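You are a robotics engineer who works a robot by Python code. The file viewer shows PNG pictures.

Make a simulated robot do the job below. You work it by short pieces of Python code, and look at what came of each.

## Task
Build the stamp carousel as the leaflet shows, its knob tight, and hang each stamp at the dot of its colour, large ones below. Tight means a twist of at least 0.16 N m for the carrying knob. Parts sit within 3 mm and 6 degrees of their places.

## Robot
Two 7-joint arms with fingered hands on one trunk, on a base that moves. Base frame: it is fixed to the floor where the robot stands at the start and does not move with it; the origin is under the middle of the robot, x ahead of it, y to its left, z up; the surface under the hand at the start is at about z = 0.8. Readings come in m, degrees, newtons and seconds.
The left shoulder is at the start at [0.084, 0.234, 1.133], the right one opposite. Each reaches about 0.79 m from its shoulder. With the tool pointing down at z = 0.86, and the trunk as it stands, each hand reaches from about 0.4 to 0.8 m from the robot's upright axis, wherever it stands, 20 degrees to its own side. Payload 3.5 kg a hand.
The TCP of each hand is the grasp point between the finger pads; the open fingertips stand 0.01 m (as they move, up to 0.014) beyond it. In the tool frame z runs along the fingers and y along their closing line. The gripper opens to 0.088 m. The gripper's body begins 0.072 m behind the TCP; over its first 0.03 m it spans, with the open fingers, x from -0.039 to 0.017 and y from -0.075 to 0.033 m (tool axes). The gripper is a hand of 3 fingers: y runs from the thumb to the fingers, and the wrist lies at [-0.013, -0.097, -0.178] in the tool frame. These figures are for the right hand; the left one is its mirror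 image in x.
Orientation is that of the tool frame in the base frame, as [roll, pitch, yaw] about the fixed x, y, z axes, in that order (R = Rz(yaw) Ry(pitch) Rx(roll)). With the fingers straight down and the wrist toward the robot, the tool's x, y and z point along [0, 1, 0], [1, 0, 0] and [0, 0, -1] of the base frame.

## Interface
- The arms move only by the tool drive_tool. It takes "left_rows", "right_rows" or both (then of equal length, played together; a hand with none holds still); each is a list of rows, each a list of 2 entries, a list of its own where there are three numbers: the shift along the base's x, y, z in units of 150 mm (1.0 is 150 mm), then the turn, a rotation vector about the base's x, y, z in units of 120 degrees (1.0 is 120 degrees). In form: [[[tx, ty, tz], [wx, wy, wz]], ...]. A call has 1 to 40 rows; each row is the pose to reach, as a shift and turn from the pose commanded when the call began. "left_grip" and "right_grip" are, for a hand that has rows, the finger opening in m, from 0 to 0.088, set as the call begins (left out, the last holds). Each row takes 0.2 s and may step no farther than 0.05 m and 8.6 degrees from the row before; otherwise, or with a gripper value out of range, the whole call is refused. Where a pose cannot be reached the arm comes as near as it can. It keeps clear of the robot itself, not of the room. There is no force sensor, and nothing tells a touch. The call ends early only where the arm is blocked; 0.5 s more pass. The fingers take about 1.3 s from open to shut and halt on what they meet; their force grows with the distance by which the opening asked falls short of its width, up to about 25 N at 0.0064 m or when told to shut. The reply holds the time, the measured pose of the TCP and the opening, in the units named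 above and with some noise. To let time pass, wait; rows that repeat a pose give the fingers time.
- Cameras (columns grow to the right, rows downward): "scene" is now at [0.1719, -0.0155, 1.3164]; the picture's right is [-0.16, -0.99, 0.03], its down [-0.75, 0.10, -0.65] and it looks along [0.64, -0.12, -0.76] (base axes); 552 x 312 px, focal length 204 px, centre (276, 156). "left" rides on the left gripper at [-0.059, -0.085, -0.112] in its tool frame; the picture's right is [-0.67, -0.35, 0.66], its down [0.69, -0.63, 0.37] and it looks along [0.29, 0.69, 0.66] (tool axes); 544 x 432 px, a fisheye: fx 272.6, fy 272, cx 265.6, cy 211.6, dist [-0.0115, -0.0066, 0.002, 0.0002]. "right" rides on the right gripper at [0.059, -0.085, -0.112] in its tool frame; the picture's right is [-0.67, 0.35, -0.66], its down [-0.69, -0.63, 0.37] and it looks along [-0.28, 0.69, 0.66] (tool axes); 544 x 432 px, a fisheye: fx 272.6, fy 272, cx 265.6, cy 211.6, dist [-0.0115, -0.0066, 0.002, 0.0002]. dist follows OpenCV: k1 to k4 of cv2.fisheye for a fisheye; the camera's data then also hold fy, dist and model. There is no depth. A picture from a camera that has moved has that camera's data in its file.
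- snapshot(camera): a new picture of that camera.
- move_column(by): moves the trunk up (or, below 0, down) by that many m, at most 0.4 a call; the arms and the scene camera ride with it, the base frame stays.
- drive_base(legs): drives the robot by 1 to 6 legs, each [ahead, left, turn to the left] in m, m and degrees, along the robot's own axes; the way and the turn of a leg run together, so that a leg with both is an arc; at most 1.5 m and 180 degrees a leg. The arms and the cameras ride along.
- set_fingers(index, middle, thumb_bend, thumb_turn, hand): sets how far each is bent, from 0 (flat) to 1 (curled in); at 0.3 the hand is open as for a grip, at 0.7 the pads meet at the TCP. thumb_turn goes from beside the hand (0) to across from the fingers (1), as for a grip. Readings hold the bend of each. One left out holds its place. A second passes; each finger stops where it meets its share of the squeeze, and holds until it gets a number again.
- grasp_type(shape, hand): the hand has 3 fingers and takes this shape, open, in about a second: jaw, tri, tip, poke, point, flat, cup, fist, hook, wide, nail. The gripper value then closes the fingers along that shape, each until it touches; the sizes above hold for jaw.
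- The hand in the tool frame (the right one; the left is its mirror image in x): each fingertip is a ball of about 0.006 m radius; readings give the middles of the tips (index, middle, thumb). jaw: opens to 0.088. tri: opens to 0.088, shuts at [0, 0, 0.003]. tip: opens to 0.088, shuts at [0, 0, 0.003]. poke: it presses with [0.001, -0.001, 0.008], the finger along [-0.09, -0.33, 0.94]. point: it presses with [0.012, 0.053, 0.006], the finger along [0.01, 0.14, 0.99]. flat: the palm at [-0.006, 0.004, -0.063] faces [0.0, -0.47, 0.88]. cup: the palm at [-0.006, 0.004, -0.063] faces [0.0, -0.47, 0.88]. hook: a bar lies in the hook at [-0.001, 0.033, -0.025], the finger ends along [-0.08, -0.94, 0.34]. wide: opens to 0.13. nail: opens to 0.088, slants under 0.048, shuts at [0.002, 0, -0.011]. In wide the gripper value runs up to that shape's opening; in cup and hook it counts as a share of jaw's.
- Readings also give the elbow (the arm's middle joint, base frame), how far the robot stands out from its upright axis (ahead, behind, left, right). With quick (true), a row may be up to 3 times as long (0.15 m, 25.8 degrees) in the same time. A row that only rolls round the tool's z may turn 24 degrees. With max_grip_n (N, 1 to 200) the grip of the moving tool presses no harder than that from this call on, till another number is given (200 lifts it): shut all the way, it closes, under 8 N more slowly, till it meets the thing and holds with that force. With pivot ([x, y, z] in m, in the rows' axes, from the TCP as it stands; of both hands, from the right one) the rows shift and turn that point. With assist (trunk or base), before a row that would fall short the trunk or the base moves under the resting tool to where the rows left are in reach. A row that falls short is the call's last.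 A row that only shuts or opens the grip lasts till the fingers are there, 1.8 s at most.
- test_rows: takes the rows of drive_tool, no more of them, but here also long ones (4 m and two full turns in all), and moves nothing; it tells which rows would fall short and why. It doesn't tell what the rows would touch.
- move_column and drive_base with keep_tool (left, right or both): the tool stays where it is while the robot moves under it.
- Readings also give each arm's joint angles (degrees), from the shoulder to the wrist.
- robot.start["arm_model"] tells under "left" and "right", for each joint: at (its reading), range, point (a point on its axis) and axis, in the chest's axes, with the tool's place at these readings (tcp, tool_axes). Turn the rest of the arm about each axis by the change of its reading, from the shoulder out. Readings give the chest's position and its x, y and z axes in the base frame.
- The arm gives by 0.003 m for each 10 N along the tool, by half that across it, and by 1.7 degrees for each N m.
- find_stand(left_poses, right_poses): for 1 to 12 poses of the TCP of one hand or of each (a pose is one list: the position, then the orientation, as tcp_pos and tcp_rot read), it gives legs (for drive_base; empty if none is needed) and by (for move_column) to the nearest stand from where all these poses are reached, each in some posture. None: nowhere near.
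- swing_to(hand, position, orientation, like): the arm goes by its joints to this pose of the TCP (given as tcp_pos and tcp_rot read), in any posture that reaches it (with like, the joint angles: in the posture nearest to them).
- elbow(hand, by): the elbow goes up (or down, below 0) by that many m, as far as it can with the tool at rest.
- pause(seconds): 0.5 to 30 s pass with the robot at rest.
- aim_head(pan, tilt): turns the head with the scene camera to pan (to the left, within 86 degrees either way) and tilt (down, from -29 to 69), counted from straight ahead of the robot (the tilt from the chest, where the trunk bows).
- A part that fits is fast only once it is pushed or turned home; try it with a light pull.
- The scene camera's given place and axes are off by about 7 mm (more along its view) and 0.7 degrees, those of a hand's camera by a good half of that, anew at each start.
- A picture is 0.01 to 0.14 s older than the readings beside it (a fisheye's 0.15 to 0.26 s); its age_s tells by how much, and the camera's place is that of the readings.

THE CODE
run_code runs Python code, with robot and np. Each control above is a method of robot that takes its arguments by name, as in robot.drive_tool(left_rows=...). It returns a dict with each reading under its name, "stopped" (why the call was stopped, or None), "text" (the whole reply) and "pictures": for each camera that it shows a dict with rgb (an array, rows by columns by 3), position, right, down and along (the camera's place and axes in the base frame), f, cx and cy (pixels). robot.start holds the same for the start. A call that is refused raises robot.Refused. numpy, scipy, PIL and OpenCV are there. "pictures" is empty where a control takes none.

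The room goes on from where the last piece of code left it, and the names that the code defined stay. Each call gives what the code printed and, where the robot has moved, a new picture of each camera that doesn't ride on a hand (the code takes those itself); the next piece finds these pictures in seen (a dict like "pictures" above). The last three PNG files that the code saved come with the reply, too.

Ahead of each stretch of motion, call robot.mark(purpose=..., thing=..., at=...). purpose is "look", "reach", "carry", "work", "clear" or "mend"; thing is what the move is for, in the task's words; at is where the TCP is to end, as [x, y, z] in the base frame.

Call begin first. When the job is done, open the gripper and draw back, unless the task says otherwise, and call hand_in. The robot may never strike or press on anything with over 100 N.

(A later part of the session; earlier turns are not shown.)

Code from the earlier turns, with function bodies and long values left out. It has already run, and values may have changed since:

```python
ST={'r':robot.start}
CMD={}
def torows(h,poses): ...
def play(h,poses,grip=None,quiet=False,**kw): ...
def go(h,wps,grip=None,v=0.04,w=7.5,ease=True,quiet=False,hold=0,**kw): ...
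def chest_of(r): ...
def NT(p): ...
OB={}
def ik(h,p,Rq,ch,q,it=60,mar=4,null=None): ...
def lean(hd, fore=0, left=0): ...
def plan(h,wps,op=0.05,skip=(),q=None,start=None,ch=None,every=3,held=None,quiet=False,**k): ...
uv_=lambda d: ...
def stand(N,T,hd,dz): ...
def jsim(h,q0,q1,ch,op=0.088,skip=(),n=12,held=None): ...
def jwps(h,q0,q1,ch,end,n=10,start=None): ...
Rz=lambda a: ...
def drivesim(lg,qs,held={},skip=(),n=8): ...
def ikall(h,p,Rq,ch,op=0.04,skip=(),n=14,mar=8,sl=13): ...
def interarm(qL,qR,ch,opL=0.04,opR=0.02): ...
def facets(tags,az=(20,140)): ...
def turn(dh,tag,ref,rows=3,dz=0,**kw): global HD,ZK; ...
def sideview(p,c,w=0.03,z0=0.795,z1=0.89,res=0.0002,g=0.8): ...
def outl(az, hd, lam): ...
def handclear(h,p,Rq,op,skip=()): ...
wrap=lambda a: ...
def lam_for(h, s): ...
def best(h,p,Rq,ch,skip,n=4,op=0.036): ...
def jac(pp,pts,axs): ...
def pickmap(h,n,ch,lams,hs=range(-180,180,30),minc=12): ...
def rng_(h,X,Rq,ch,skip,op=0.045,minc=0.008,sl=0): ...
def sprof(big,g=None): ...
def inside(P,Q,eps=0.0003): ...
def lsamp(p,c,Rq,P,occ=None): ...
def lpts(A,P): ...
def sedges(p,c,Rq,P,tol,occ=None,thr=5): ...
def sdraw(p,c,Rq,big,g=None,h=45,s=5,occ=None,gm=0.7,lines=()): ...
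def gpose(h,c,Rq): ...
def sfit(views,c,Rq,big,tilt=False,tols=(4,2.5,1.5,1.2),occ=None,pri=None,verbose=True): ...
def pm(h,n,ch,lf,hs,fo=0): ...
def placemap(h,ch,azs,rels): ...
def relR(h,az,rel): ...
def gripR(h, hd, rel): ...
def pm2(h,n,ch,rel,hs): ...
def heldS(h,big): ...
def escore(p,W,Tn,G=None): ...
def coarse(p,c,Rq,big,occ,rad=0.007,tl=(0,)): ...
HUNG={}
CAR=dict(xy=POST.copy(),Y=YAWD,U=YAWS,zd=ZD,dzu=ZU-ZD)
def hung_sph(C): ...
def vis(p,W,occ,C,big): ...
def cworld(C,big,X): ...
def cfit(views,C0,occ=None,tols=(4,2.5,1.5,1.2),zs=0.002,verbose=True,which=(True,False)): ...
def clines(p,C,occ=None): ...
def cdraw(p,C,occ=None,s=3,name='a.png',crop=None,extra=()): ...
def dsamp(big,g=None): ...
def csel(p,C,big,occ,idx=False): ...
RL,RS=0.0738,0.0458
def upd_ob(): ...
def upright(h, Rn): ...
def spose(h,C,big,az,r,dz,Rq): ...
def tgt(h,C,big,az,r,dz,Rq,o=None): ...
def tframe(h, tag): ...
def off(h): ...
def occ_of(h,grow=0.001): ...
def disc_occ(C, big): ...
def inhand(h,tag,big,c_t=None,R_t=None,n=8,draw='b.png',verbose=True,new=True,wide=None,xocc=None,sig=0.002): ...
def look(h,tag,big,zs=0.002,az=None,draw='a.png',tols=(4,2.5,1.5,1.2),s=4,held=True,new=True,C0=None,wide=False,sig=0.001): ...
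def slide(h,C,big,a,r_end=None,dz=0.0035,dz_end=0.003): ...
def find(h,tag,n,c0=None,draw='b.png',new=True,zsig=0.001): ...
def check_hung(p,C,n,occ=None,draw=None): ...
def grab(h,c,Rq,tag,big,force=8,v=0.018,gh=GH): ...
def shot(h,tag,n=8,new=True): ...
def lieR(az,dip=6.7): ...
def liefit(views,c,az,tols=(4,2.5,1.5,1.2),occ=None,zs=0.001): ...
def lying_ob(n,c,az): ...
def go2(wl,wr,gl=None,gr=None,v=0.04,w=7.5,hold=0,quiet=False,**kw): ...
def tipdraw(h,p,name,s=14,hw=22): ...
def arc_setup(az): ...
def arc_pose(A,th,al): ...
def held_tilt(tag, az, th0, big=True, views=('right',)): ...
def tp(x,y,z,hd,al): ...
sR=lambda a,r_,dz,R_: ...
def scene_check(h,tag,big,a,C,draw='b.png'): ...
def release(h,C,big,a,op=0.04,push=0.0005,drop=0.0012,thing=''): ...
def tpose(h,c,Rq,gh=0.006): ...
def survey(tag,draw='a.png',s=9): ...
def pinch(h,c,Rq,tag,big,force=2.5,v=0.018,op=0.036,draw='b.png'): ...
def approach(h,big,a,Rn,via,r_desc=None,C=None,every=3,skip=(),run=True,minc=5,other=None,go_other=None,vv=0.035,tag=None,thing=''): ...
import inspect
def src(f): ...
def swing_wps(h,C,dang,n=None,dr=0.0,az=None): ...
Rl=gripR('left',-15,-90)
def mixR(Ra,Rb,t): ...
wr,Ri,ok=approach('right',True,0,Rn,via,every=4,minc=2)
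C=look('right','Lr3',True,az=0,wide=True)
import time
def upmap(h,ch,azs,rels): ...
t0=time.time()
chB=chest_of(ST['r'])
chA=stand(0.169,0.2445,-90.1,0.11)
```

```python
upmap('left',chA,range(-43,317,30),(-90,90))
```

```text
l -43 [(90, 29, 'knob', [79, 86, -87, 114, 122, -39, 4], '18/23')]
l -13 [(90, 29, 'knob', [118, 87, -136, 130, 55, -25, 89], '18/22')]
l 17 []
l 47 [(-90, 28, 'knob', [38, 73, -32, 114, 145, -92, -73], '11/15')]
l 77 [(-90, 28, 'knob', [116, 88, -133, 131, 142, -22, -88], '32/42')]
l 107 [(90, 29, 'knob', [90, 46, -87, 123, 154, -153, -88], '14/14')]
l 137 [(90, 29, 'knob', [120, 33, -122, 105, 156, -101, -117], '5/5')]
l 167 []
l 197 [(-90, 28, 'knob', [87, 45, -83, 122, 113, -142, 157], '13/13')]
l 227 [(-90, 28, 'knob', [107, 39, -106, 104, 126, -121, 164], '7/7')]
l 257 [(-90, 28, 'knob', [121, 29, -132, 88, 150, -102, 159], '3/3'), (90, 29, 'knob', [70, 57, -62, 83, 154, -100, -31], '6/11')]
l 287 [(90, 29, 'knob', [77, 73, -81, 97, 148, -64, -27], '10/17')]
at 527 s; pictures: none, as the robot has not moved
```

```python
def sim_swing(h,C,big,a,dang,r_end,op=0.03,every=3,n=9):
    az=(C['Y'] if big else C['U'])+a
    p0,Rq=CMD[h]; r0,s0,z0=C['neck']
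    p1=p0+Rz(az).apply([r_end-r0,-s0,0])+[0,0,0.004-z0]
    sv=CMD[h]; CMD[h]=(p1,Rq)
    try: sw=swing_wps(h,C,dang,n=n)
    finally: CMD[h]=sv
    own=('D' if big else 'd_on',)+tuple(k for k in OB if k[0] in 'hf' and k[1] in 'Ls')
    res=plan(h,[(p1,Rq)]+sw,op=op,skip=own,every=every)
    t=robot.test_rows(**{h+'_rows':torows(h,[(p1,Rq)]+sw)}); print(res,t['text'][:120])
sim_swing('right',C,True,0,-90,RL+0.003,every=3)
placemap('left',chB,[150,165,180,190,199],[-90,-75])
```

```text
0 [ 0.368 -0.279  0.917]  [ 52  49 -58  98 126 -74 -76] elbz 1.12 [(26, 'd_on', 13), (61, 'slL', 1)] arm (26, 'd_on', 13) body 209
3 [ 0.373 -0.264  0.918]  [ 52  49 -59 101 118 -67 -68] elbz 1.11 [(17, 'd_on', 13), (54, 'slL', 1)] arm (17, 'd_on', 13) body 199
6 [ 0.371 -0.249  0.918]  [ 51  50 -60 107 106 -59 -55] elbz 1.11 [(17, 'd_on', 13), (55, 'slL', 1)] arm (17, 'd_on', 13) body 185
9 [ 0.371 -0.233  0.918]  [ 51  49 -62 112  92 -54 -38] elbz 1.11 [(18, 'd_on', 13), (58, 'slL', 1)] arm (18, 'd_on', 13) body 166
12 [ 0.375 -0.218  0.918]  [ 49  46 -62 116  77 -55 -19] elbz 1.10 [(19, 'd_on', 13), (60, 'slL', 1)] arm (19, 'd_on', 13) body 147
15 [ 0.38  -0.203  0.918]  [ 48  42 -61 118  65 -61  -2] elbz 1.08 [(21, 'd_on', 14), (63, 'slL', 1)] arm (21, 'd_on', 14) body 129
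18 [ 0.387 -0.189  0.918]  [ 46  37 -61 118  56 -69  14] elbz 1.06 [(23, 'd_on', 14), (67, 'slL', 2)] arm (23, 'd_on', 14) body 113
21 [ 0.396 -0.177  0.918]  [ 45  31 -60 117  50 -78  26] elbz 1.04 [(25, 'd_on', 14), (69, 'slL', 2)] arm (25, 'd_on', 14) body 102
24 [ 0.407 -0.166  0.918]  [ 44  25 -60 115  46 -87  37] elbz 1.03 [(28, 'd_on', 14), (64, 'Ly', 0)] arm (28, 'd_on', 14) body 91
27 [ 0.42  -0.157  0.918]  [ 44  19 -59 111  42 -95  46] elbz 1.02 [(31, 'd_on', 14), (51, 'Ly', 0)] arm (31, 'd_on', 14) body 84
30 [ 0.434 -0.15   0.918]  [  44   12  -58  106   39 -103   54] elbz 1.01 [(34, 'd_on', 14), (43, 'Ly', 0)] arm (34, 'd_on', 14) body 77
31 [ 0.439 -0.148  0.918]  [  44   10  -57  104   38 -105   57] elbz 1.01 [(35, 'd_on', 14), (41, 'Ly', 0)] arm (35, 'd_on', 14) body 73
(array([  44.1667,   10.3556,  -57.3028,  103.889 ,   37.9512, -104.6693,   56.7533]), (17, 'd_on', 13), np.False_) every row is in reach
right fingertips at the last pose, as now bent (base frame): [[0.455, -0.144, 0.914], [0.433, -0.1
    l 150 [(-90, 52, 109, -21, '100%'), (-75, 51, 112, -8, '100%')]
    l 165 [(-90, 47, 110, 0, '92%'), (-75, 47, 113, 68, '88%')]
    l 180 [(-90, 47, 107, 24, '88%'), (-75, 47, 109, 86, '87%')]
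    l 190 [(-90, 50, 104, 76, '87%'), (-75, 51, 104, 97, '87%')]
    l 199 [(-90, 55, 100, 84, '86%'), (-75, 57, 99, 105, '86%')]
at 527 s; pictures: scene
```

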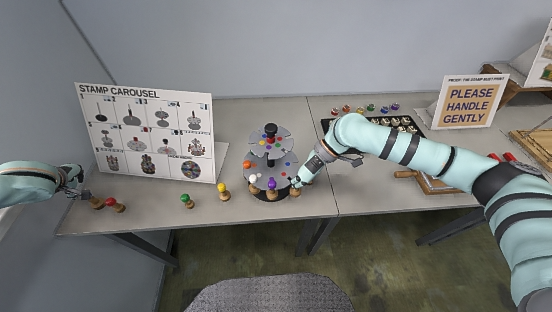

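```python
def slide_swing(h,C,big,a,dang,r_end,n=None,dz=0.0043,dz_end=0.004):
    az=(C['Y'] if big else C['U'])+a
    p0,Rq=CMD[h]; r0,s0,z0=C['neck']
    ax=np.array([*(C['xy']+off(h)[:2]),0])
    ps=[]
    for t,u in ((0.12,0.7),(0.36,1),(0.62,1),(0.85,1),(1,1)):
        ps.append((p0+Rz(az).apply([(r_end-r0)*t,-s0*u,0])+[0,0,(dz-z0)*u+(dz_end-dz)*t],Rq))
    p1=ps[-1][0]
    n=n or int(np.ceil(abs(dang)/3.6))+1
    for t in np.linspace(0,1,n+1)[1:]:
        s=t*t*(3-2*t)*0.5+t*0.5
        ps.append((ax+Rz(dang*s).apply(p1-ax),Rz(dang*s)*Rq))
    return ps
def own_(big): return ('D' if big else 'd_on',)+tuple(k for k in OB if k[0] in 'hf' and k[1] in 'Ls')
ps=slide_swing('right',C,True,0,-90,RL+0.003)
print(len(ps), plan('right',ps,op=0.03,skip=own_(True),every=4))
print(robot.test_rows(right_rows=torows('right',ps))['text'][:100])
```

```text
0 [ 0.368 -0.279  0.918]  [ 52  49 -58  98 126 -74 -76] elbz 1.12 [(26, 'd_on', 13), (61, 'slL', 1)] arm (26, 'd_on', 13) body 209
4 [ 0.373 -0.263  0.918]  [ 51  50 -59 103 115 -64 -65] elbz 1.11 [(18, 'd_on', 13), (52, 'slL', 1)] arm (18, 'd_on', 13) body 196
8 [ 0.372 -0.247  0.918]  [ 50  50 -61 110  99 -55 -47] elbz 1.11 [(18, 'd_on', 13), (52, 'slL', 1)] arm (18, 'd_on', 13) body 178
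12 [ 0.375 -0.231  0.918]  [ 49  48 -62 115  79 -54 -22] elbz 1.10 [(18, 'd_on', 13), (52, 'slL', 1)] arm (18, 'd_on', 13) body 154
16 [ 0.38  -0.216  0.918]  [ 47  43 -60 118  64 -61   1] elbz 1.08 [(18, 'd_on', 13), (52, 'slL', 1)] arm (18, 'd_on', 13) body 131
20 [ 0.389 -0.203  0.918]  [ 45  37 -59 119  53 -72  19] elbz 1.05 [(18, 'd_on', 13), (52, 'slL', 1)] arm (18, 'd_on', 13) body 112
24 [ 0.4   -0.192  0.918]  [ 43  30 -58 117  47 -85  35] elbz 1.03 [(17, 'd_on', 13), (52, 'slL', 1)] arm (17, 'd_on', 13) body 97
28 [ 0.413 -0.183  0.918]  [ 43  22 -58 114  42 -96  48] elbz 1.02 [(17, 'd_on', 13), (51, 'slL', 1)] arm (17, 'd_on', 13) body 87
31 [ 0.424 -0.178  0.918]  [  42   16  -56  109   40 -104   56] elbz 1.01 [(17, 'd_on', 13), (51, 'slL', 1)] arm (17, 'd_on', 13) body 78
31 (array([  42.2484,   16.0692,  -56.4134,  109.3701,   39.5475, -104.2678,   55.9868]), (17, 'd_on', 13), np.False_)
every row is in reach
right fingertips at the last pose, as now bent (base frame): [[0.441, -0.174,
at 527 s; pictures: scene
```

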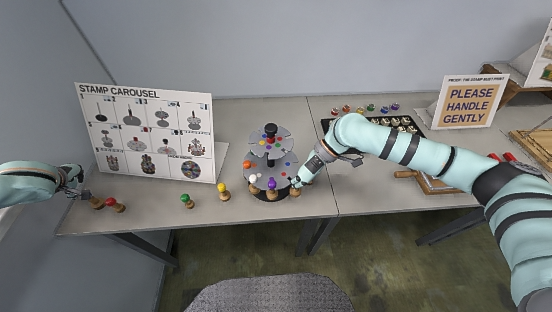

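```python
ps=slide_swing('right',C,True,0,-50,RL+0.003)
robot.mark(purpose='carry',thing='large red stamp',at=[float(x) for x in ps[4][0]])
play('right',ps[:5],quiet=True)
robot.mark(purpose='work',thing='discs, turned by the large red stamp',at=[float(x) for x in ps[-1][0]])
play('right',ps[5:]+[ps[-1]]*2)
C0=dict(C); C0['Y']=C['Y']-49; C0['U']=C['U']-49
CAR.update(Y=C0['Y'],U=C0['U']); upd_ob()
C=look('right','Lr4',True,az=0,C0=C0,wide=True)
print(C)
```

```text
right t 532.1 [0.3853, -0.2114, 0.9172] [178.3, 21.4, 147.5] open 0.0223 J [45.6, 40.9, -59.4, 118.7, 59.2, -65.6, 8.6] elb [0.0882, -0.4788, 1.0672]
  err mm [ 2.2 -0.2 -0.5] deg 0.44
  carousel [ 0.4499 -0.2499] zd 0.9061 Y -208.2 U -211.9 inl (173, 206) [195] med 0.16
  held: tilt [-1.4  1.6] grip centre in tool [ 1.  -1.4  0.9] tips (r,z) [[17.8, 5.1], [8.1, 51.0], [15.9, 4.6]] 0.0223
  neck: r 76.6 side -0.7 mm, head over disc 4.8 mm off [-0.6  0.7 -0.4]
{'xy': array([ 0.4499, -0.2499]), 'Y': np.float64(-208.1717625532041), 'U': np.float64(-211.9318382816903), 'zd': np.float64(0.9060667501214421), 'dzu': np.float64(0.11172085035348768), 'q': (173, 206), 'neck': array([ 0.0766, -0.0007,  0.0048])}
at 532 s; pictures: scene, a.png
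```

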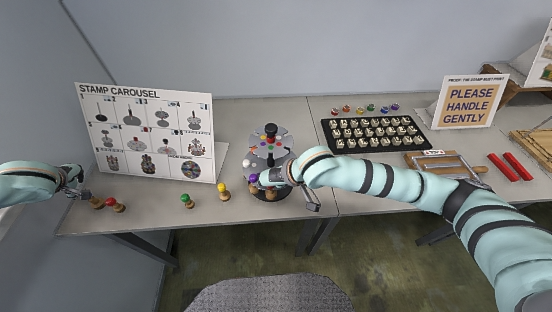

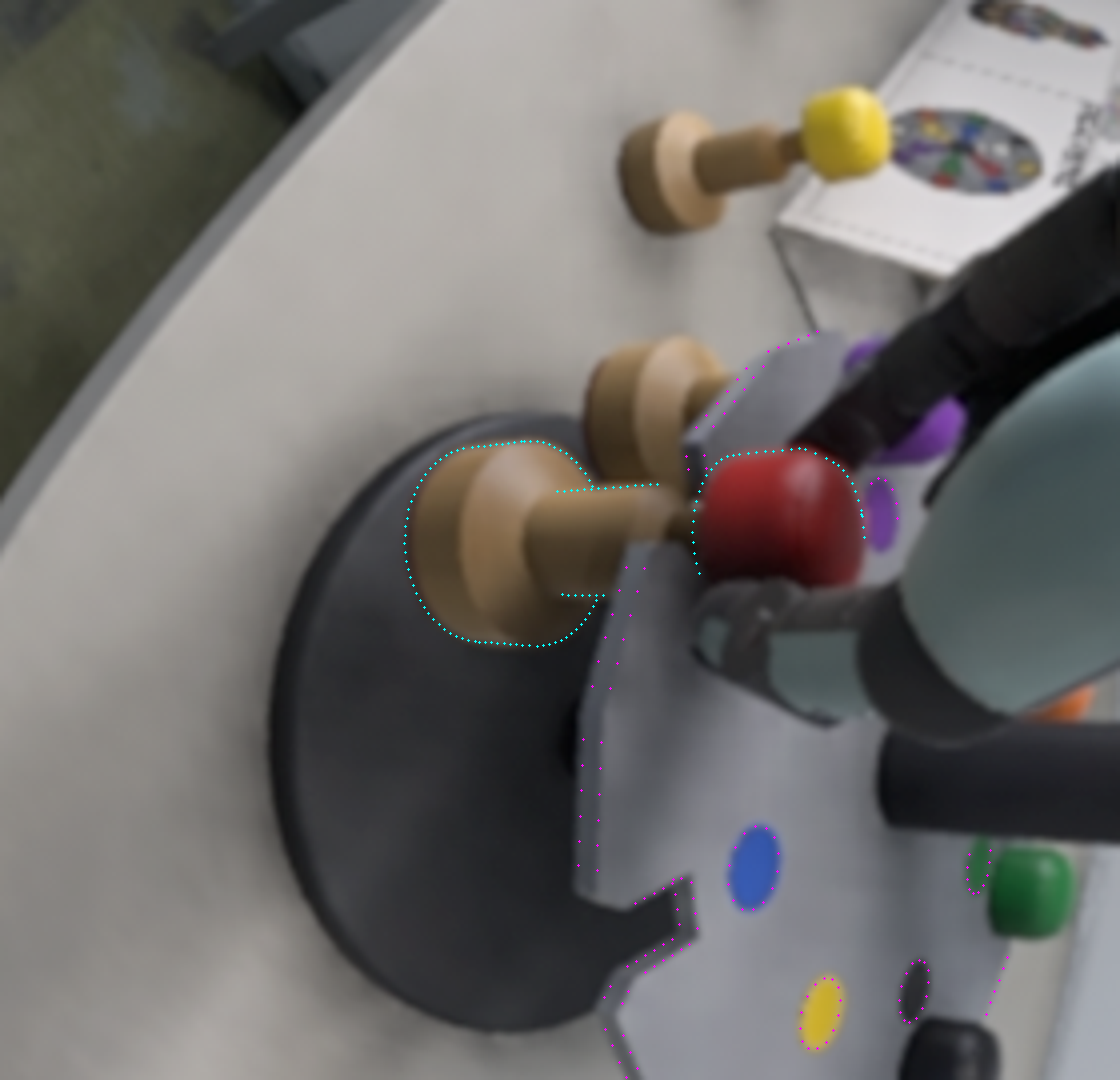

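```python
CAR.update(Y=C['Y'],U=C['Y']-1.5); upd_ob()
a_=C['Y']
pc,Rc=CMD['right']
Rp=gripR('right',85,-90)
def wpark(pc,Rc): return [(pc+0.034*uv_(a_)+[0,0,0.012],Rc,0.02),(np.array([0.325,-0.25,0.965]),mixR(Rc,Rp,0.3),0.05),(np.array([0.33,-0.46,0.97]),Rp)]
qr,worst,fail=plan('right',wpark(pc,Rc),op=0.04,skip=('D',),every=4); print(worst,fail)
azb=C['Y']+45
for az__ in (azb,):
    p=np.array([*CAR['xy'],0.918])+0.118*uv_(az__)
    res=ikall('left',p,relR('left',az__,-90),chB,0.03,('D','d_on'),n=9,sl=3,mar=8)
    print([(np.round(r_[1]).astype(int).tolist(),np.round(interarm(r_[1],qr,chB),3)) for r_ in res[::5]])
```

```text
0 [ 0.367 -0.203  0.924]  [ 45  42 -60 123  58 -68  12] elbz 1.07 [(22, 'hLp', 1), (36, 'd_on', 13)] arm (36, 'd_on', 13) body 110
4 [ 0.325 -0.256  0.965]  [ 46  59 -56 131  75 -59  -5] elbz 1.13 [(47, 'd_on', 4), (88, 'slL', 1)] arm (80, 'd_on', 13) body 110
8 [ 0.327 -0.314  0.967]  [ 46  68 -54 125  93 -51 -31] elbz 1.16 [(49, 'd_on', 7), (94, 'slL', 4)] arm (93, 'd_on', 13) body 165
12 [ 0.328 -0.373  0.968]  [ 44  73 -51 116 115 -54 -56] elbz 1.18 [(76, 'd_on', 7), (100, 'sp', 0)] arm (123, 'd_on', 13) body 226
16 [ 0.329 -0.431  0.969]  [ 43  74 -48 104 131 -64 -73] elbz 1.18 [(105, 'sp', 0), (117, 'd_on', 7)] arm (164, 'd_on', 13) body 266
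18 [ 0.33 -0.46  0.97]  [ 44  73 -47  97 137 -71 -79] elbz 1.18 [(117, 'sp', 0), (141, 'd_on', 7)] arm (187, 'd_on', 13) body 280
(22, 'hLp', 1) False
[([63, 10, -75, 101, 50, -102, 75], array([94,  9,  6])), ([92, 11, -100, 101, 59, -83, 97], array([93,  9,  6])), ([120, 0, -123, 100, 60, -57, 117], array([93,  9,  6])), ([47, 3, -62, 100, 39, -108, 59], array([93,  9,  6])), ([33, -6, -51, 100, 26, -107, 41], array([93,  9,  6]))]
at 532 s; pictures: none, as the robot has not moved
```

```python
release('right',C,True,0,drop=0.0025,thing='large red stamp')
HUNG['Lr']=(True,0); upd_ob()
robot.mark(purpose='clear',thing='large red stamp',at=[0.33,-0.46,0.97])
go('right',wpark(*CMD['right']),v=0.04,hold=1)
Cs=survey('Lr5')
CAR.update(Y=Cs['Y'],U=Cs['U']); upd_ob()
cb=find('left','Lb2','Lb',draw='c.png')
robot.mark(purpose='reach',thing='large blue stamp',at=[float(cb[0]),float(cb[1]),0.869])
pinch('left',cb+[0,0,0.001],Rl,'Lb3',True)
OB.pop('Lb')
```

```text
right t 536.8 [0.3289, -0.4614, 0.9689] [-179.9, 21.7, 174.7] open 0.0386 J [44.1, 73.6, -47.2, 97.8, 136.9, -70.6, -78.6] elb [-0.0185, -0.5542, 1.1809]
  err mm [-1.1 -1.4 -1.1] deg 0.46
  carousel [ 0.4512 -0.2507] zd 0.9038 Y -208.1 U -209.7 inl (510, 538) [239, 288] med 0.19
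  hung Lp r 73.4 side -0.4 dz -0.0
  hung Lw r 74.5 side -0.2 dz -0.0
  hung Lr r 72.8 side -1.1 dz -0.0
  stamp [0.6398 0.2701 0.8598] tilt [-0.  0.] n 188 inl 178 med 0.21
  off [-1.6 -0.3  1.7]
  held: tilt [0.7 0.2] grip centre in tool [-0.8  1.1  1.8] tips (r,z) [[15.6, 5.2], [11.1, 49.0], [18.7, 5.1]] 0.0199
  tips from the grip centre (tool axes) [[0.7, 15.6, 1.4], [0.8, -18.6, 1.1]]
at 539 s; pictures: scene, a.png, c.png, b.png
```

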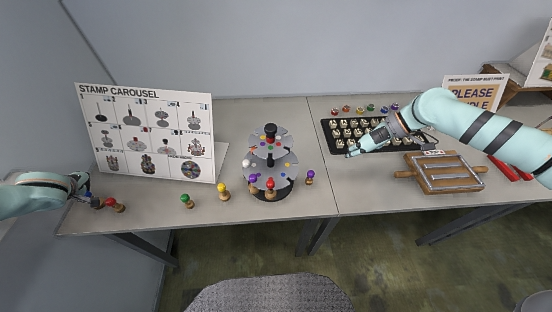

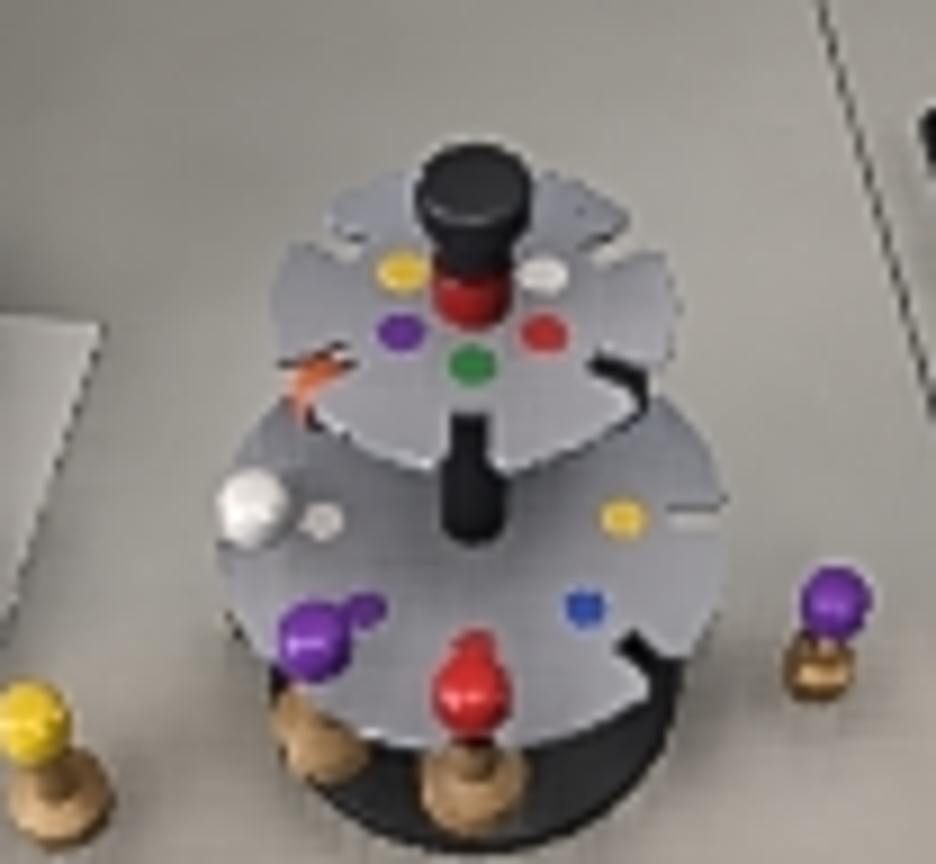

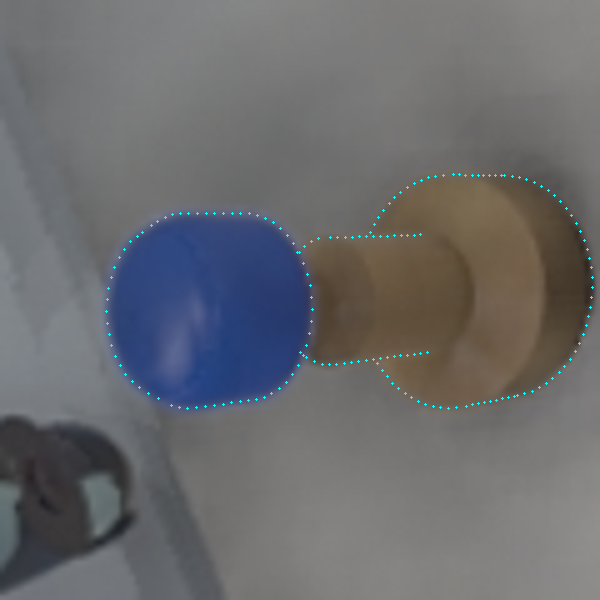

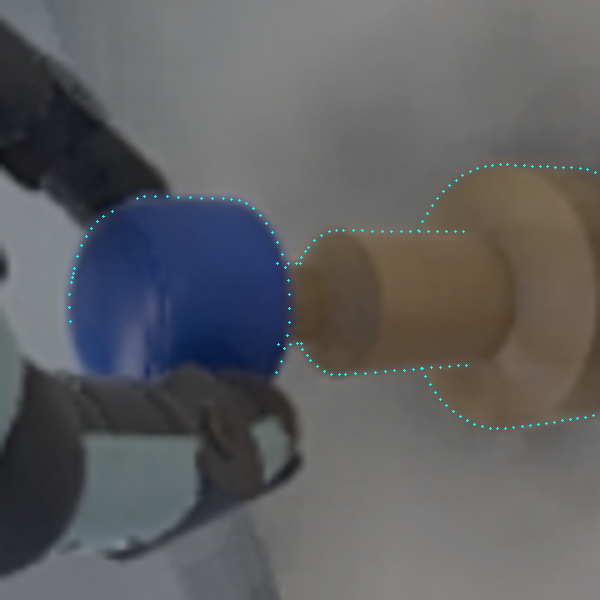

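```python
az=CAR['Y']+45
Rn=relR('left',az,-90); Ri=upright('left',Rn)
p0=CMD['left'][0]
via=[(p0+[0,0,0.02],Rl,0.012),(np.array([0.615,0.235,0.96]),mixR(Rl,Ri,0.05),0.04),(np.array([0.45,-0.03,0.965]),mixR(Rl,Ri,0.5),0.06),(np.array([0.345,-0.18,0.968]),mixR(Rl,Ri,0.85),0.05),(np.array([0.328,-0.255,0.96]),Ri,0.03)]
print([np.round(NT(*v[0][:2]),3) for v in via] if True else '')
wl,Ri,ok=approach('left',True,45,Rn,via,every=4,minc=2)
print(ok)
```

```text
Traceback (most recent call last):
  File "code304", line 5, in <module>
    print([np.round(NT(*v[0][:2]),3) for v in via] if True else '')
                    ~~^^^^^^^^^^^
TypeError: NT() takes 1 positional argument but 2 were given
at 539 s; pictures: none, as the robot has not moved
```

```python
print([np.round(NT(v[0][:2]),3) for v in via])
wl,Ri,ok=approach('left',True,45,Rn,via,every=4,minc=2)
print(ok)
```

```text
Traceback (most recent call last):
  File "code305", line 1, in <module>
    print([np.round(NT(v[0][:2]),3) for v in via])
                    ~~^^^^^^^^^^
  File "code12", line 51, in NT
    def NT(p): p=np.asarray(p); return np.array([p@nN,p@nT,p[2]])
                                                 ~^~~
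ValueError: matmul: Input operand 1 has a mismatch in its core dimension 0, with gufunc signature (n?,k),(k,m?)->(n?,m?) (size 3 is different from 2)
at 539 s; pictures: none, as the robot has not moved
```

```python
print([np.round(NT(v[0]),3) for v in via])
wl,Ri,ok=approach('left',True,45,Rn,via,every=4,minc=2)
print(ok)
```

```text
[array([0.466, 0.513, 0.89 ]), array([0.459, 0.472, 0.96 ]), array([0.421, 0.162, 0.965]), array([ 0.389, -0.018,  0.968]), array([ 0.405, -0.093,  0.96 ])]
0 [0.639 0.269 0.882]  [ 46  89 -79 103  42 -54  83] elbz 1.23 [(4, 'table', 32), (34, 'sill', 7)] arm (35, 'wall', 24) body 301
4 [0.592 0.199 0.961]  [ 54  96 -76 124  52 -69  84] elbz 1.27 [(16, 'sr', 32), (34, 'wall', 24)] arm (34, 'wall', 24) body 242
8 [0.519 0.08  0.963]  [ 58  81 -76 137  56 -92  95] elbz 1.23 [(43, 'sg', 32), (56, 'wall', 24)] arm (56, 'wall', 24) body 138
12 [ 0.446 -0.036  0.965]  [  64   57  -78  138   64 -115  107] elbz 1.17 [(30, 'Ly', 32), (55, 'sg', 32)] arm (131, 'd_on', 13) body 79
16 [ 0.385 -0.123  0.967]  [  69   38  -80  133   68 -122  108] elbz 1.15 [(35, 'D', 32), (41, 'hLp', 32)] arm (85, 'd_on', 13) body 58
20 [ 0.337 -0.214  0.964]  [  73   22  -81  121   65 -115   98] elbz 1.14 [(11, 'D', 32), (17, 'hLr', 32)] arm (75, 'd_on', 13) body 57
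24 [ 0.342 -0.283  0.923]  [ 73  13 -83 102  54 -97  83] elbz 1.12 [(16, 'D', 34), (37, 'base', 32)] arm (52, 'd_on', 13) body 96
25 [ 0.354 -0.279  0.916]  [ 72  15 -84 102  52 -95  81] elbz 1.12 [(3, 'D', 34), (26, 'base', 32)] arm (41, 'd_on', 13) body 105
worst (3, 'D', 34) in slot (13, 'hLr', 2) [ 73.  19. -83. 102.  52. -90.  78.] False every row is in reach
True
at 539 s; pictures: scene
```

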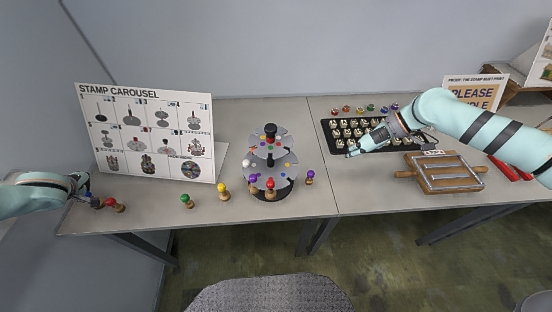

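```python
via=[(p0+[0,0,0.02],Rl,0.012),(np.array([0.632,0.258,0.962]),mixR(Rl,Ri,0.02),0.03),(np.array([0.45,-0.03,0.97]),mixR(Rl,Ri,0.5),0.06),(np.array([0.347,-0.175,0.985]),mixR(Rl,Ri,0.85),0.05),(np.array([0.325,-0.262,0.972]),Ri,0.03)]
wl,Ri,ok=approach('left',True,45,Rn,via,every=2,minc=2)
print(ok)
```

```text
0 [0.639 0.269 0.882]  [ 46  89 -79 103  42 -54  83] elbz 1.23 [(4, 'table', 32), (34, 'sill', 7)] arm (35, 'wall', 24) body 301
2 [0.635 0.263 0.928]  [ 50  95 -78 109  49 -57  79] elbz 1.26 [(32, 'sill', 1), (33, 'wall', 24)] arm (33, 'wall', 24) body 296
4 [0.616 0.232 0.963]  [ 54  98 -76 118  53 -63  79] elbz 1.28 [(22, 'sr', 32), (33, 'wall', 24)] arm (33, 'wall', 24) body 272
6 [0.577 0.171 0.964]  [ 55  94 -76 127  53 -73  85] elbz 1.26 [(30, 'sr', 32), (36, 'wall', 24)] arm (36, 'wall', 24) body 218
8 [0.539 0.11  0.966]  [ 57  86 -75 134  55 -85  92] elbz 1.24 [(46, 'wall', 24), (76, 'sg', 32)] arm (46, 'wall', 24) body 163
10 [0.5   0.049 0.968]  [ 60  75 -76 138  58 -98  98] elbz 1.21 [(26, 'sg', 32), (70, 'wall', 24)] arm (70, 'wall', 24) body 117
12 [ 0.461 -0.012  0.969]  [  64   62  -77  139   64 -111  105] elbz 1.19 [(36, 'sg', 32), (49, 'Ly', 32)] arm (112, 'wall', 24) body 85
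14 [ 0.429 -0.06   0.973]  [  67   52  -79  138   67 -118  108] elbz 1.17 [(30, 'Ly', 32), (83, 'd_on', 6)] arm (117, 'd_on', 13) body 72
16 [ 0.399 -0.102  0.977]  [  70   43  -79  136   70 -121  109] elbz 1.16 [(50, 'D', 32), (50, 'Ly', 32)] arm (97, 'd_on', 13) body 61
18 [ 0.369 -0.144  0.982]  [  73   34  -80  132   72 -123  108] elbz 1.16 [(29, 'D', 32), (36, 'd_on', 7)] arm (89, 'd_on', 13) body 52
20 [ 0.343 -0.19   0.983]  [  75   26  -79  126   70 -120  103] elbz 1.15 [(19, 'hLr', 32), (20, 'D', 32)] arm (87, 'd_on', 13) body 50
22 [ 0.329 -0.247  0.974]  [  76   18  -79  115   65 -111   93] elbz 1.15 [(15, 'D', 32), (34, 'hLr', 32)] arm (81, 'd_on', 13) body 64
24 [ 0.338 -0.284  0.94 ]  [  74   13  -81  104   57 -100   84] elbz 1.13 [(16, 'D', 32), (49, 'fLr', 32)] arm (59, 'd_on', 13) body 91
26 [ 0.354 -0.279  0.916]  [ 72  15 -84 102  52 -95  81] elbz 1.12 [(3, 'D', 34), (26, 'base', 32)] arm (41, 'd_on', 13) body 105
worst (3, 'D', 34) in slot (13, 'hLr', 2) [ 73.  19. -83. 102.  52. -90.  78.] False every row is in reach
True
at 539 s; pictures: scene
```

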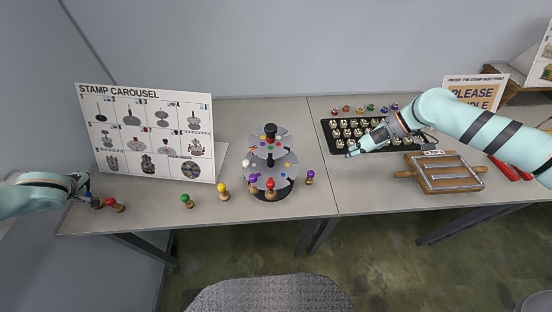

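```python
via=[(p0+[0,0,0.02],Rl,0.012),(np.array([0.632,0.258,0.962]),mixR(Rl,Ri,0.02),0.03),(np.array([0.45,-0.03,0.97]),mixR(Rl,Ri,0.95),0.06),(np.array([0.347,-0.175,0.985]),Rz(-10)*Ri,0.05),(np.array([0.325,-0.262,0.972]),Rz(-3)*Ri,0.03)]
wl,Ri,ok=approach('left',True,45,Rn,via,every=3,minc=2)
if ok:
    robot.mark(purpose='carry',thing='large blue stamp',at=[float(x) for x in wl[-1][0]])
    go('left',wl,v=0.032,hold=2)
    C=look('left','Lb4',True,az=45,wide=True)
    print(C)
```

```text
0 [0.639 0.269 0.882]  [ 46  89 -79 103  42 -54  83] elbz 1.23 [(4, 'table', 32), (34, 'sill', 7)] arm (35, 'wall', 24) body 301
3 [0.632 0.258 0.959]  [ 53  98 -77 113  54 -59  76] elbz 1.28 [(32, 'wall', 24), (36, 'sill', 1)] arm (32, 'wall', 24) body 292
6 [0.603 0.212 0.963]  [ 53  98 -76 121  51 -61  77] elbz 1.28 [(18, 'sr', 32), (33, 'wall', 24)] arm (33, 'wall', 24) body 256
9 [0.573 0.164 0.965]  [ 54  96 -76 128  48 -64  77] elbz 1.27 [(34, 'wall', 24), (36, 'sr', 32)] arm (34, 'wall', 24) body 211
12 [0.543 0.117 0.966]  [ 55  92 -76 134  47 -67  75] elbz 1.26 [(37, 'wall', 24), (83, 'sg', 32)] arm (37, 'wall', 24) body 171
15 [0.512 0.069 0.967]  [ 57  86 -76 138  46 -71  74] elbz 1.24 [(37, 'sg', 32), (45, 'wall', 24)] arm (45, 'wall', 24) body 135
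18 [0.482 0.021 0.969]  [ 59  79 -76 140  47 -75  72] elbz 1.22 [(24, 'sg', 32), (60, 'wall', 24)] arm (60, 'wall', 24) body 106
21 [ 0.452 -0.027  0.97 ]  [ 62  71 -77 141  48 -78  69] elbz 1.20 [(38, 'Ly', 32), (49, 'sg', 32)] arm (83, 'wall', 24) body 86
24 [ 0.384 -0.123  0.98 ]  [ 69  48 -79 138  56 -94  76] elbz 1.17 [(37, 'D', 32), (42, 'hLp', 32)] arm (99, 'd_on', 13) body 63
27 [ 0.336 -0.217  0.979]  [  74   27  -79  124   61 -103   83] elbz 1.15 [(14, 'D', 32), (18, 'hLr', 32)] arm (81, 'd_on', 13) body 60
30 [ 0.338 -0.284  0.94 ]  [  74   13  -81  104   57 -100   84] elbz 1.13 [(16, 'D', 32), (50, 'fLr', 32)] arm (60, 'd_on', 13) body 91
32 [ 0.354 -0.279  0.916]  [ 72  15 -83 102  52 -95  81] elbz 1.12 [(3, 'D', 34), (26, 'base', 32)] arm (41, 'd_on', 13) body 105
worst (3, 'D', 34) in slot (13, 'hLr', 2) [ 72.  19. -83. 102.  52. -90.  78.] False every row is in reach
left t 544.9 [0.3542, -0.2786, 0.916] [179.3, -22.4, 17.0] open 0.0196 J [71.9, 15.5, -83.4, 103.1, 52.1, -95.5, 81.9] elb [0.4224, 0.0436, 1.1245]
  err mm [ 0.6  0.8 -0.2] deg 0.19
  carousel [ 0.4504 -0.2502] zd 0.9040 Y -208.5 U -209.7 inl (102, 113) [102] med 0.29
  held: tilt [-0.6 -1.1] grip centre in tool [-0.3  0.6  1.8] tips (r,z) [[16.2, 5.2], [10.8, 51.1], [16.6, 5.5]] 0.0196
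  neck: r 97.1 side 2.3 mm, head over disc 3.4 mm off [-3.6  0.4  1. ]
{'xy': array([ 0.4504, -0.2502]), 'Y': np.float64(-208.499287178204), 'U': np.float64(-209.67621392835173), 'zd': np.float64(0.9040395528385006), 'dzu': np.float64(0.11172085035348768), 'q': (102, 113), 'neck': array([0.0971, 0.0023, 0.0034])}
at 545 s; pictures: scene, a.png
```

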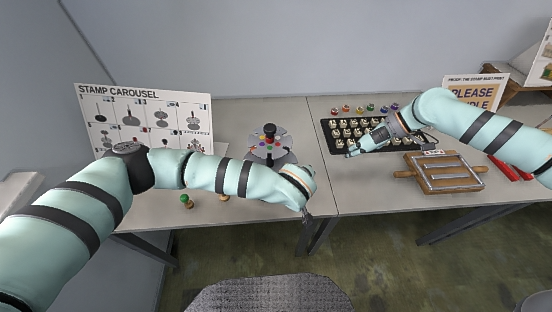

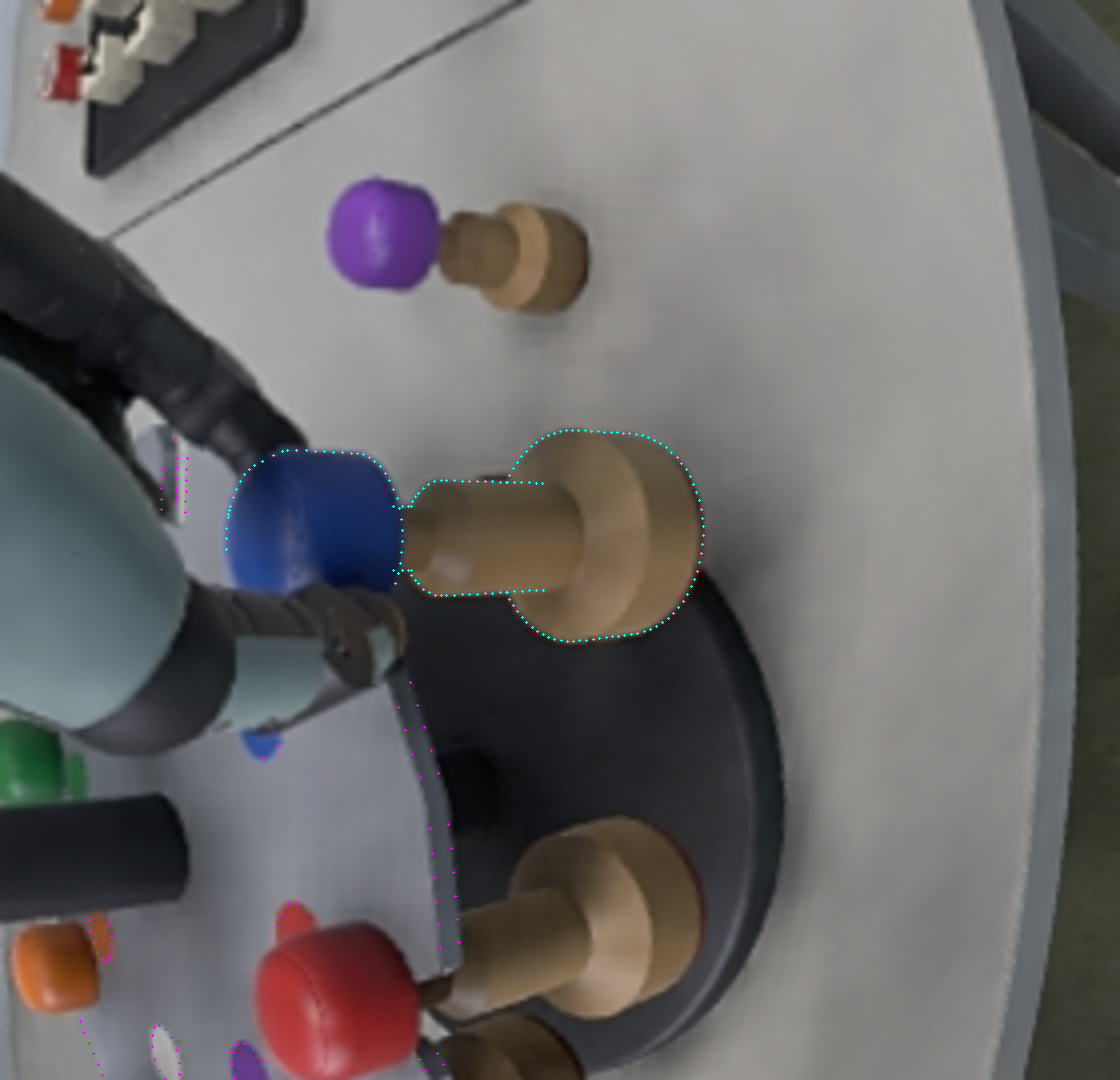

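```python
ps=slide_swing('left',C,True,45,-46,RL+0.0035)
q_,worst,fail=plan('left',ps,op=0.03,skip=own_(True),every=6); print(worst,fail)
t=robot.test_rows(left_rows=torows('left',ps))['text']; print(t[:60])
if worst[0]>8 and not fail and 'every row' in t:
    robot.mark(purpose='carry',thing='large blue stamp',at=[float(x) for x in ps[4][0]])
    play('left',ps[:5],quiet=True)
    robot.mark(purpose='work',thing='discs, turned by the large blue stamp',at=[float(x) for x in ps[-1][0]])
    play('left',ps[5:]+[ps[-1]]*2)
    C0=dict(C); C0['Y']=C['Y']-45; C0['U']=C['U']-45
    CAR.update(Y=C0['Y'],U=C0['U']); upd_ob()
    C=look('left','Lb5',True,az=45,C0=C0,wide=True)
    print(C)
```

```text
0 [ 0.366 -0.273  0.917]  [ 72  18 -83 103  52 -93  80] elbz 1.13 [(27, 'd_on', 13), (60, 'slL', 1)] arm (27, 'd_on', 13) body 114
6 [ 0.369 -0.249  0.917]  [ 73  28 -86 111  47 -75  62] elbz 1.15 [(22, 'd_on', 13), (55, 'slL', 1)] arm (22, 'd_on', 13) body 112
12 [ 0.373 -0.226  0.917]  [ 76  37 -91 114  46 -52  40] elbz 1.17 [(22, 'd_on', 13), (55, 'slL', 1)] arm (22, 'd_on', 13) body 124
16 [ 0.379 -0.211  0.917]  [ 81  41 -96 113  50 -36  23] elbz 1.20 [(22, 'd_on', 13), (56, 'slL', 1)] arm (22, 'd_on', 13) body 142
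(22, 'd_on', 13) False
every row is in reach
left fingertips at the last pose, as n
left t 549.7 [0.3807, -0.2118, 0.9166] [179.4, -22.4, -29.0] open 0.0198 J [80.5, 41.5, -96.4, 113.8, 49.6, -36.2, 23.2] elb [0.4715, 0.149, 1.2058]
  err mm [ 1.6 -0.7 -0.2] deg 0.23
  carousel [ 0.4528 -0.2503] zd 0.9043 Y -253.0 U -254.7 inl (122, 132) [121] med 0.26
  held: tilt [-0.1 -0. ] grip centre in tool [-0.5  1.   2.6] tips (r,z) [[15.7, 5.7], [11.3, 51.8], [16.9, 5.5]] 0.0198
  neck: r 78.7 side 0.4 mm, head over disc 3.3 mm off [-4.   1.6  0.7]
{'xy': array([ 0.4528, -0.2503]), 'Y': np.float64(-252.97147873510207), 'U': np.float64(-254.67621392835173), 'zd': np.float64(0.9042927343516601), 'dzu': np.float64(0.11172085035348768), 'q': (122, 132), 'neck': array([0.0787, 0.0004, 0.0033])}
at 550 s; pictures: scene, a.png
```

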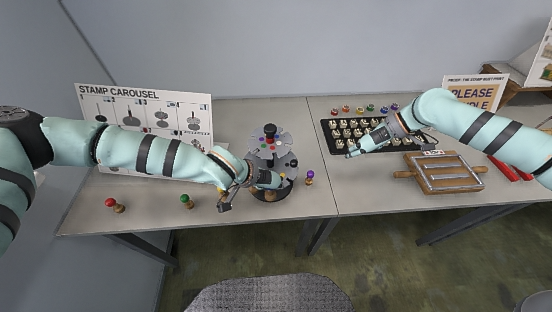

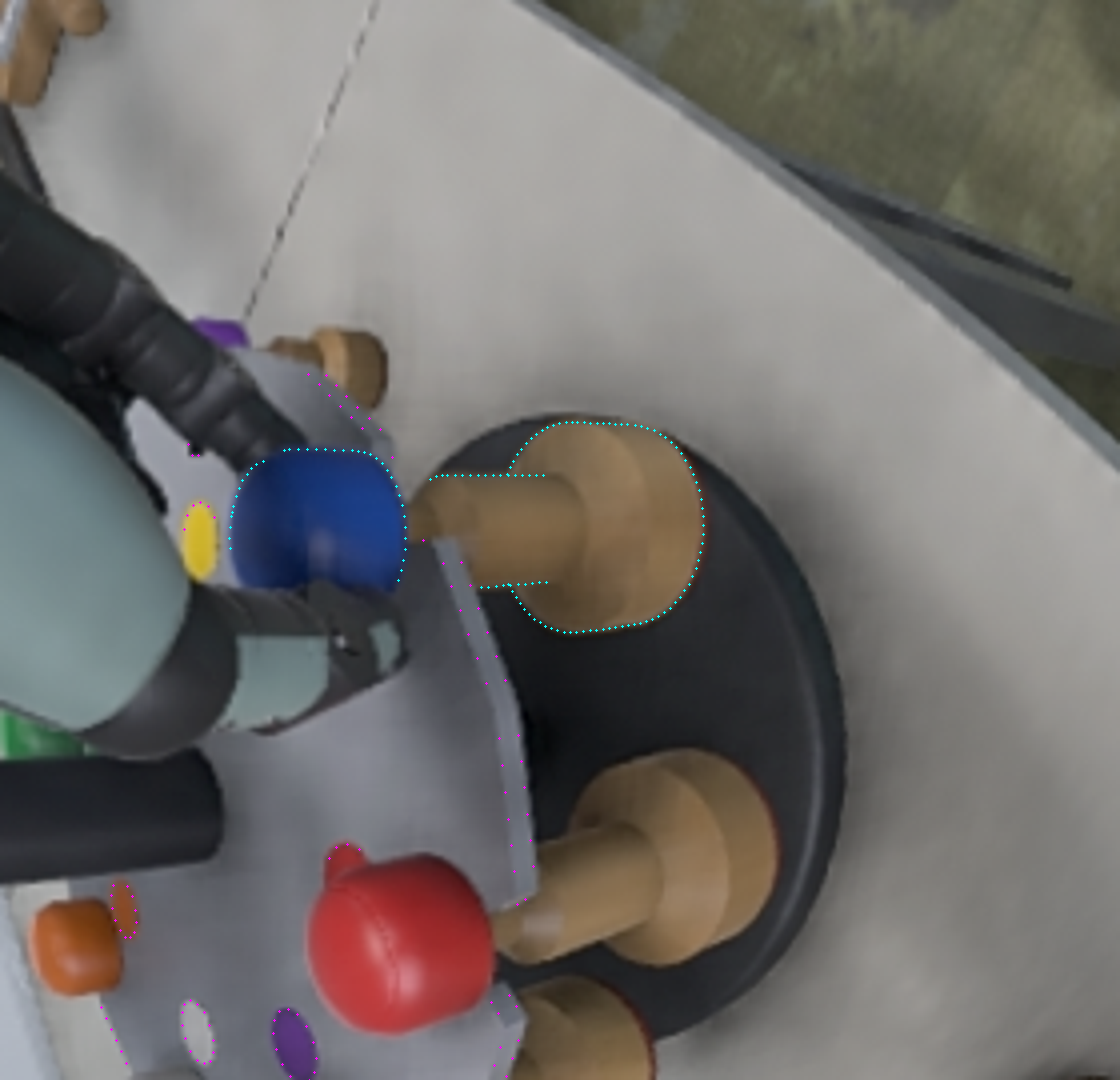

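```python
def release2(h,C,big,a,op=0.04,push=0.0003,drop=0.0023,thing='',mx=0.006):
    az=(C['Y'] if big else C['U'])+a
    r0,s0,z0=C['neck']; p0,Rq=CMD[h]
    dr=np.clip((RL if big else RS)-push-r0,-mx,0)
    p1=p0+Rz(az).apply([dr,0,0])+[0,0,min(0,drop-z0)]
    robot.mark(purpose='carry',thing=thing,at=[float(x) for x in p1])
    play(h,[(p1,Rq)]*2,quiet=True)
    robot.mark(purpose='clear',thing=thing,at=[float(x) for x in p1+0.035*uv_(az)+[0,0,0.02]])
    play(h,[(p1,Rq)],grip=op,quiet=True)
CAR.update(Y=C['Y'],U=C['Y']-1.6); upd_ob()
a_=C['Y']+45
pc,Rc=CMD['left']
for hd in (-110,-95):
    Rl=gripR('left',hd,-90)
    pl=tpose('left',[*OB['Ly'][0],0.861],Rl)[0]+[0,0,0.036]
    def wy(pc,Rc): return [(pc+0.034*uv_(a_)+[0,0,0.014],Rc,0.02),(np.array([0.385,-0.135,0.945]),mixR(Rc,Rl,0.5),0.04),(pl+[-0.02,0,0.02],Rl,0.02),(pl,Rl)]
    print(hd,plan('left',wy(pc,Rc),op=0.04,skip=('Ly',),every=2))
    print(plan('left',[(pl-[0,0,0.036],Rl)],op=0.04,skip=('Ly',),every=2,start=(pl,Rl),q=[70,50,-85,120,50,-50,20]))
```

```text
0 [ 0.363 -0.203  0.924]  [ 79  42 -95 118  48 -40  27] elbz 1.20 [(15, 'D', 2), (33, 'hLr', 2)] arm (40, 'd_on', 13) body 123
2 [ 0.37  -0.16   0.939]  [ 78  51 -95 126  47 -42  29] elbz 1.21 [(33, 'D', 1), (47, 'hLr', 2)] arm (68, 'd_on', 13) body 105
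4 [ 0.404 -0.122  0.939]  [ 78  59 -96 127  47 -37  25] elbz 1.23 [(28, 'hLr', 1), (36, 'D', 1)] arm (83, 'd_on', 13) body 115
6 [ 0.434 -0.101  0.93 ]  [ 78  63 -98 124  47 -31  20] elbz 1.24 [(34, 'hLr', 1), (36, 'D', 1)] arm (93, 'd_on', 13) body 135
8 [ 0.46  -0.09   0.915]  [  78   64 -101  120   48  -25   16] elbz 1.24 [(39, 'D', 1), (44, 'hLr', 4)] arm (99, 'd_on', 13) body 158
9 [ 0.47  -0.09   0.905]  [  77   63 -102  116   48  -23   14] elbz 1.23 [(37, 'D', 4), (45, 'hLr', 3)] arm (100, 'd_on', 13) body 168
-110 (array([  77.348 ,   62.9029, -101.949 ,  116.4546,   47.5865,  -22.7152,   13.8032]), (15, 'D', 2), np.False_)
0 [ 0.47  -0.09   0.893]  [ 68  63 -92 115  55 -27   3] elbz 1.20 [(32, 'D', 4), (45, 'hLr', 3)] arm (100, 'hLr', 13) body 169
2 [ 0.47  -0.09   0.869]  [ 64  60 -91 112  52 -26   3] elbz 1.18 [(31, 'D', 7), (43, 'hLr', 7)] arm (88, 'sg', 14) body 171
(array([ 64.2104,  60.4044, -91.199 , 112.0908,  51.8983, -26.1249,   2.8694]), (31, 'D', 4), np.False_)
0 [ 0.363 -0.202  0.924]  [ 79  42 -95 118  48 -40  27] elbz 1.20 [(15, 'D', 2), (33, 'hLr', 2)] arm (40, 'd_on', 13) body 122
2 [ 0.359 -0.178  0.935]  [ 77  46 -93 124  46 -46  33] elbz 1.20 [(29, 'D', 1), (45, 'hLr', 2)] arm (61, 'd_on', 13) body 102
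4 [ 0.377 -0.149  0.942]  [ 75  52 -92 129  45 -49  37] elbz 1.21 [(35, 'D', 1), (39, 'hLr', 1)] arm (73, 'd_on', 13) body 96
6 [ 0.402 -0.124  0.94 ]  [ 73  57 -91 130  44 -50  40] elbz 1.21 [(26, 'hLr', 1), (36, 'D', 1)] arm (81, 'd_on', 13) body 100
8 [ 0.433 -0.102  0.93 ]  [ 71  61 -91 128  42 -48  41] elbz 1.21 [(34, 'hLr', 0), (36, 'D', 0)] arm (88, 'd_on', 13) body 114
10 [ 0.46  -0.09   0.915]  [ 69  62 -91 124  40 -45  40] elbz 1.20 [(39, 'D', 3), (40, 'hLr', 3)] arm (94, 'd_on', 13) body 133
11 [ 0.471 -0.09   0.905]  [ 68  62 -91 121  40 -42  38] elbz 1.20 [(34, 'D', 3), (42, 'hLr', 6)] arm (94, 'd_on', 13) body 144
-95 (array([ 68.4167,  61.7753, -91.4502, 120.646 ,  39.5123, -42.1574,  37.925 ]), (15, 'D', 2), np.False_)
0 [ 0.471 -0.09   0.893]  [ 58  60 -81 119  43 -45  29] elbz 1.16 [(30, 'D', 3), (38, 'hLr', 6)] arm (94, 'hLr', 13) body 145
2 [ 0.471 -0.09   0.869]  [ 56  58 -82 116  40 -44  29] elbz 1.15 [(29, 'D', 7), (38, 'hLr', 6)] arm (83, 'hLr', 13) body 146
(array([ 55.6066,  58.258 , -81.5764, 116.0991,  39.5509, -43.6031,  28.9122]), (29, 'D', 7), np.False_)
at 550 s; pictures: none, as the robot has not moved
```

```python
release2('left',C,True,45,thing='large blue stamp')
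HUNG['Lb']=(True,45); upd_ob()
robot.mark(purpose='reach',thing='large yellow stamp',at=[float(x) for x in pl])
go('left',wy(*CMD['left']),v=0.04,hold=2)
Cs=survey('Lb6')
cy_=find('left','Ly1','Ly',draw='c.png')
```

```text
left t 554.2 [0.4724, -0.0911, 0.9047] [179.9, -21.9, -5.1] open 0.0382 J [69.5, 62.7, -91.9, 121.7, 39.7, -42.0, 38.3] elb [0.4547, 0.2681, 1.2056]
  err mm [ 1.8 -0.6 -0.1] deg 0.19
  carousel [ 0.4514 -0.2508] zd 0.9036 Y -252.9 U -254.1 inl (502, 532) [217, 304] med 0.20
  hung Lk r 73.5 side 0.5 dz -0.0
  hung Lp r 74.4 side 0.3 dz -0.0
  hung Lr r 72.9 side -1.9 dz -0.0
  hung Lb r 74.5 side -0.6 dz -0.0
  stamp [ 0.4729 -0.0908  0.8615] tilt [-0. -0.] n 177 inl 171 med 0.21
  off [-3.6  1.1 -0.3]
at 554 s; pictures: scene, a.png, c.png
```

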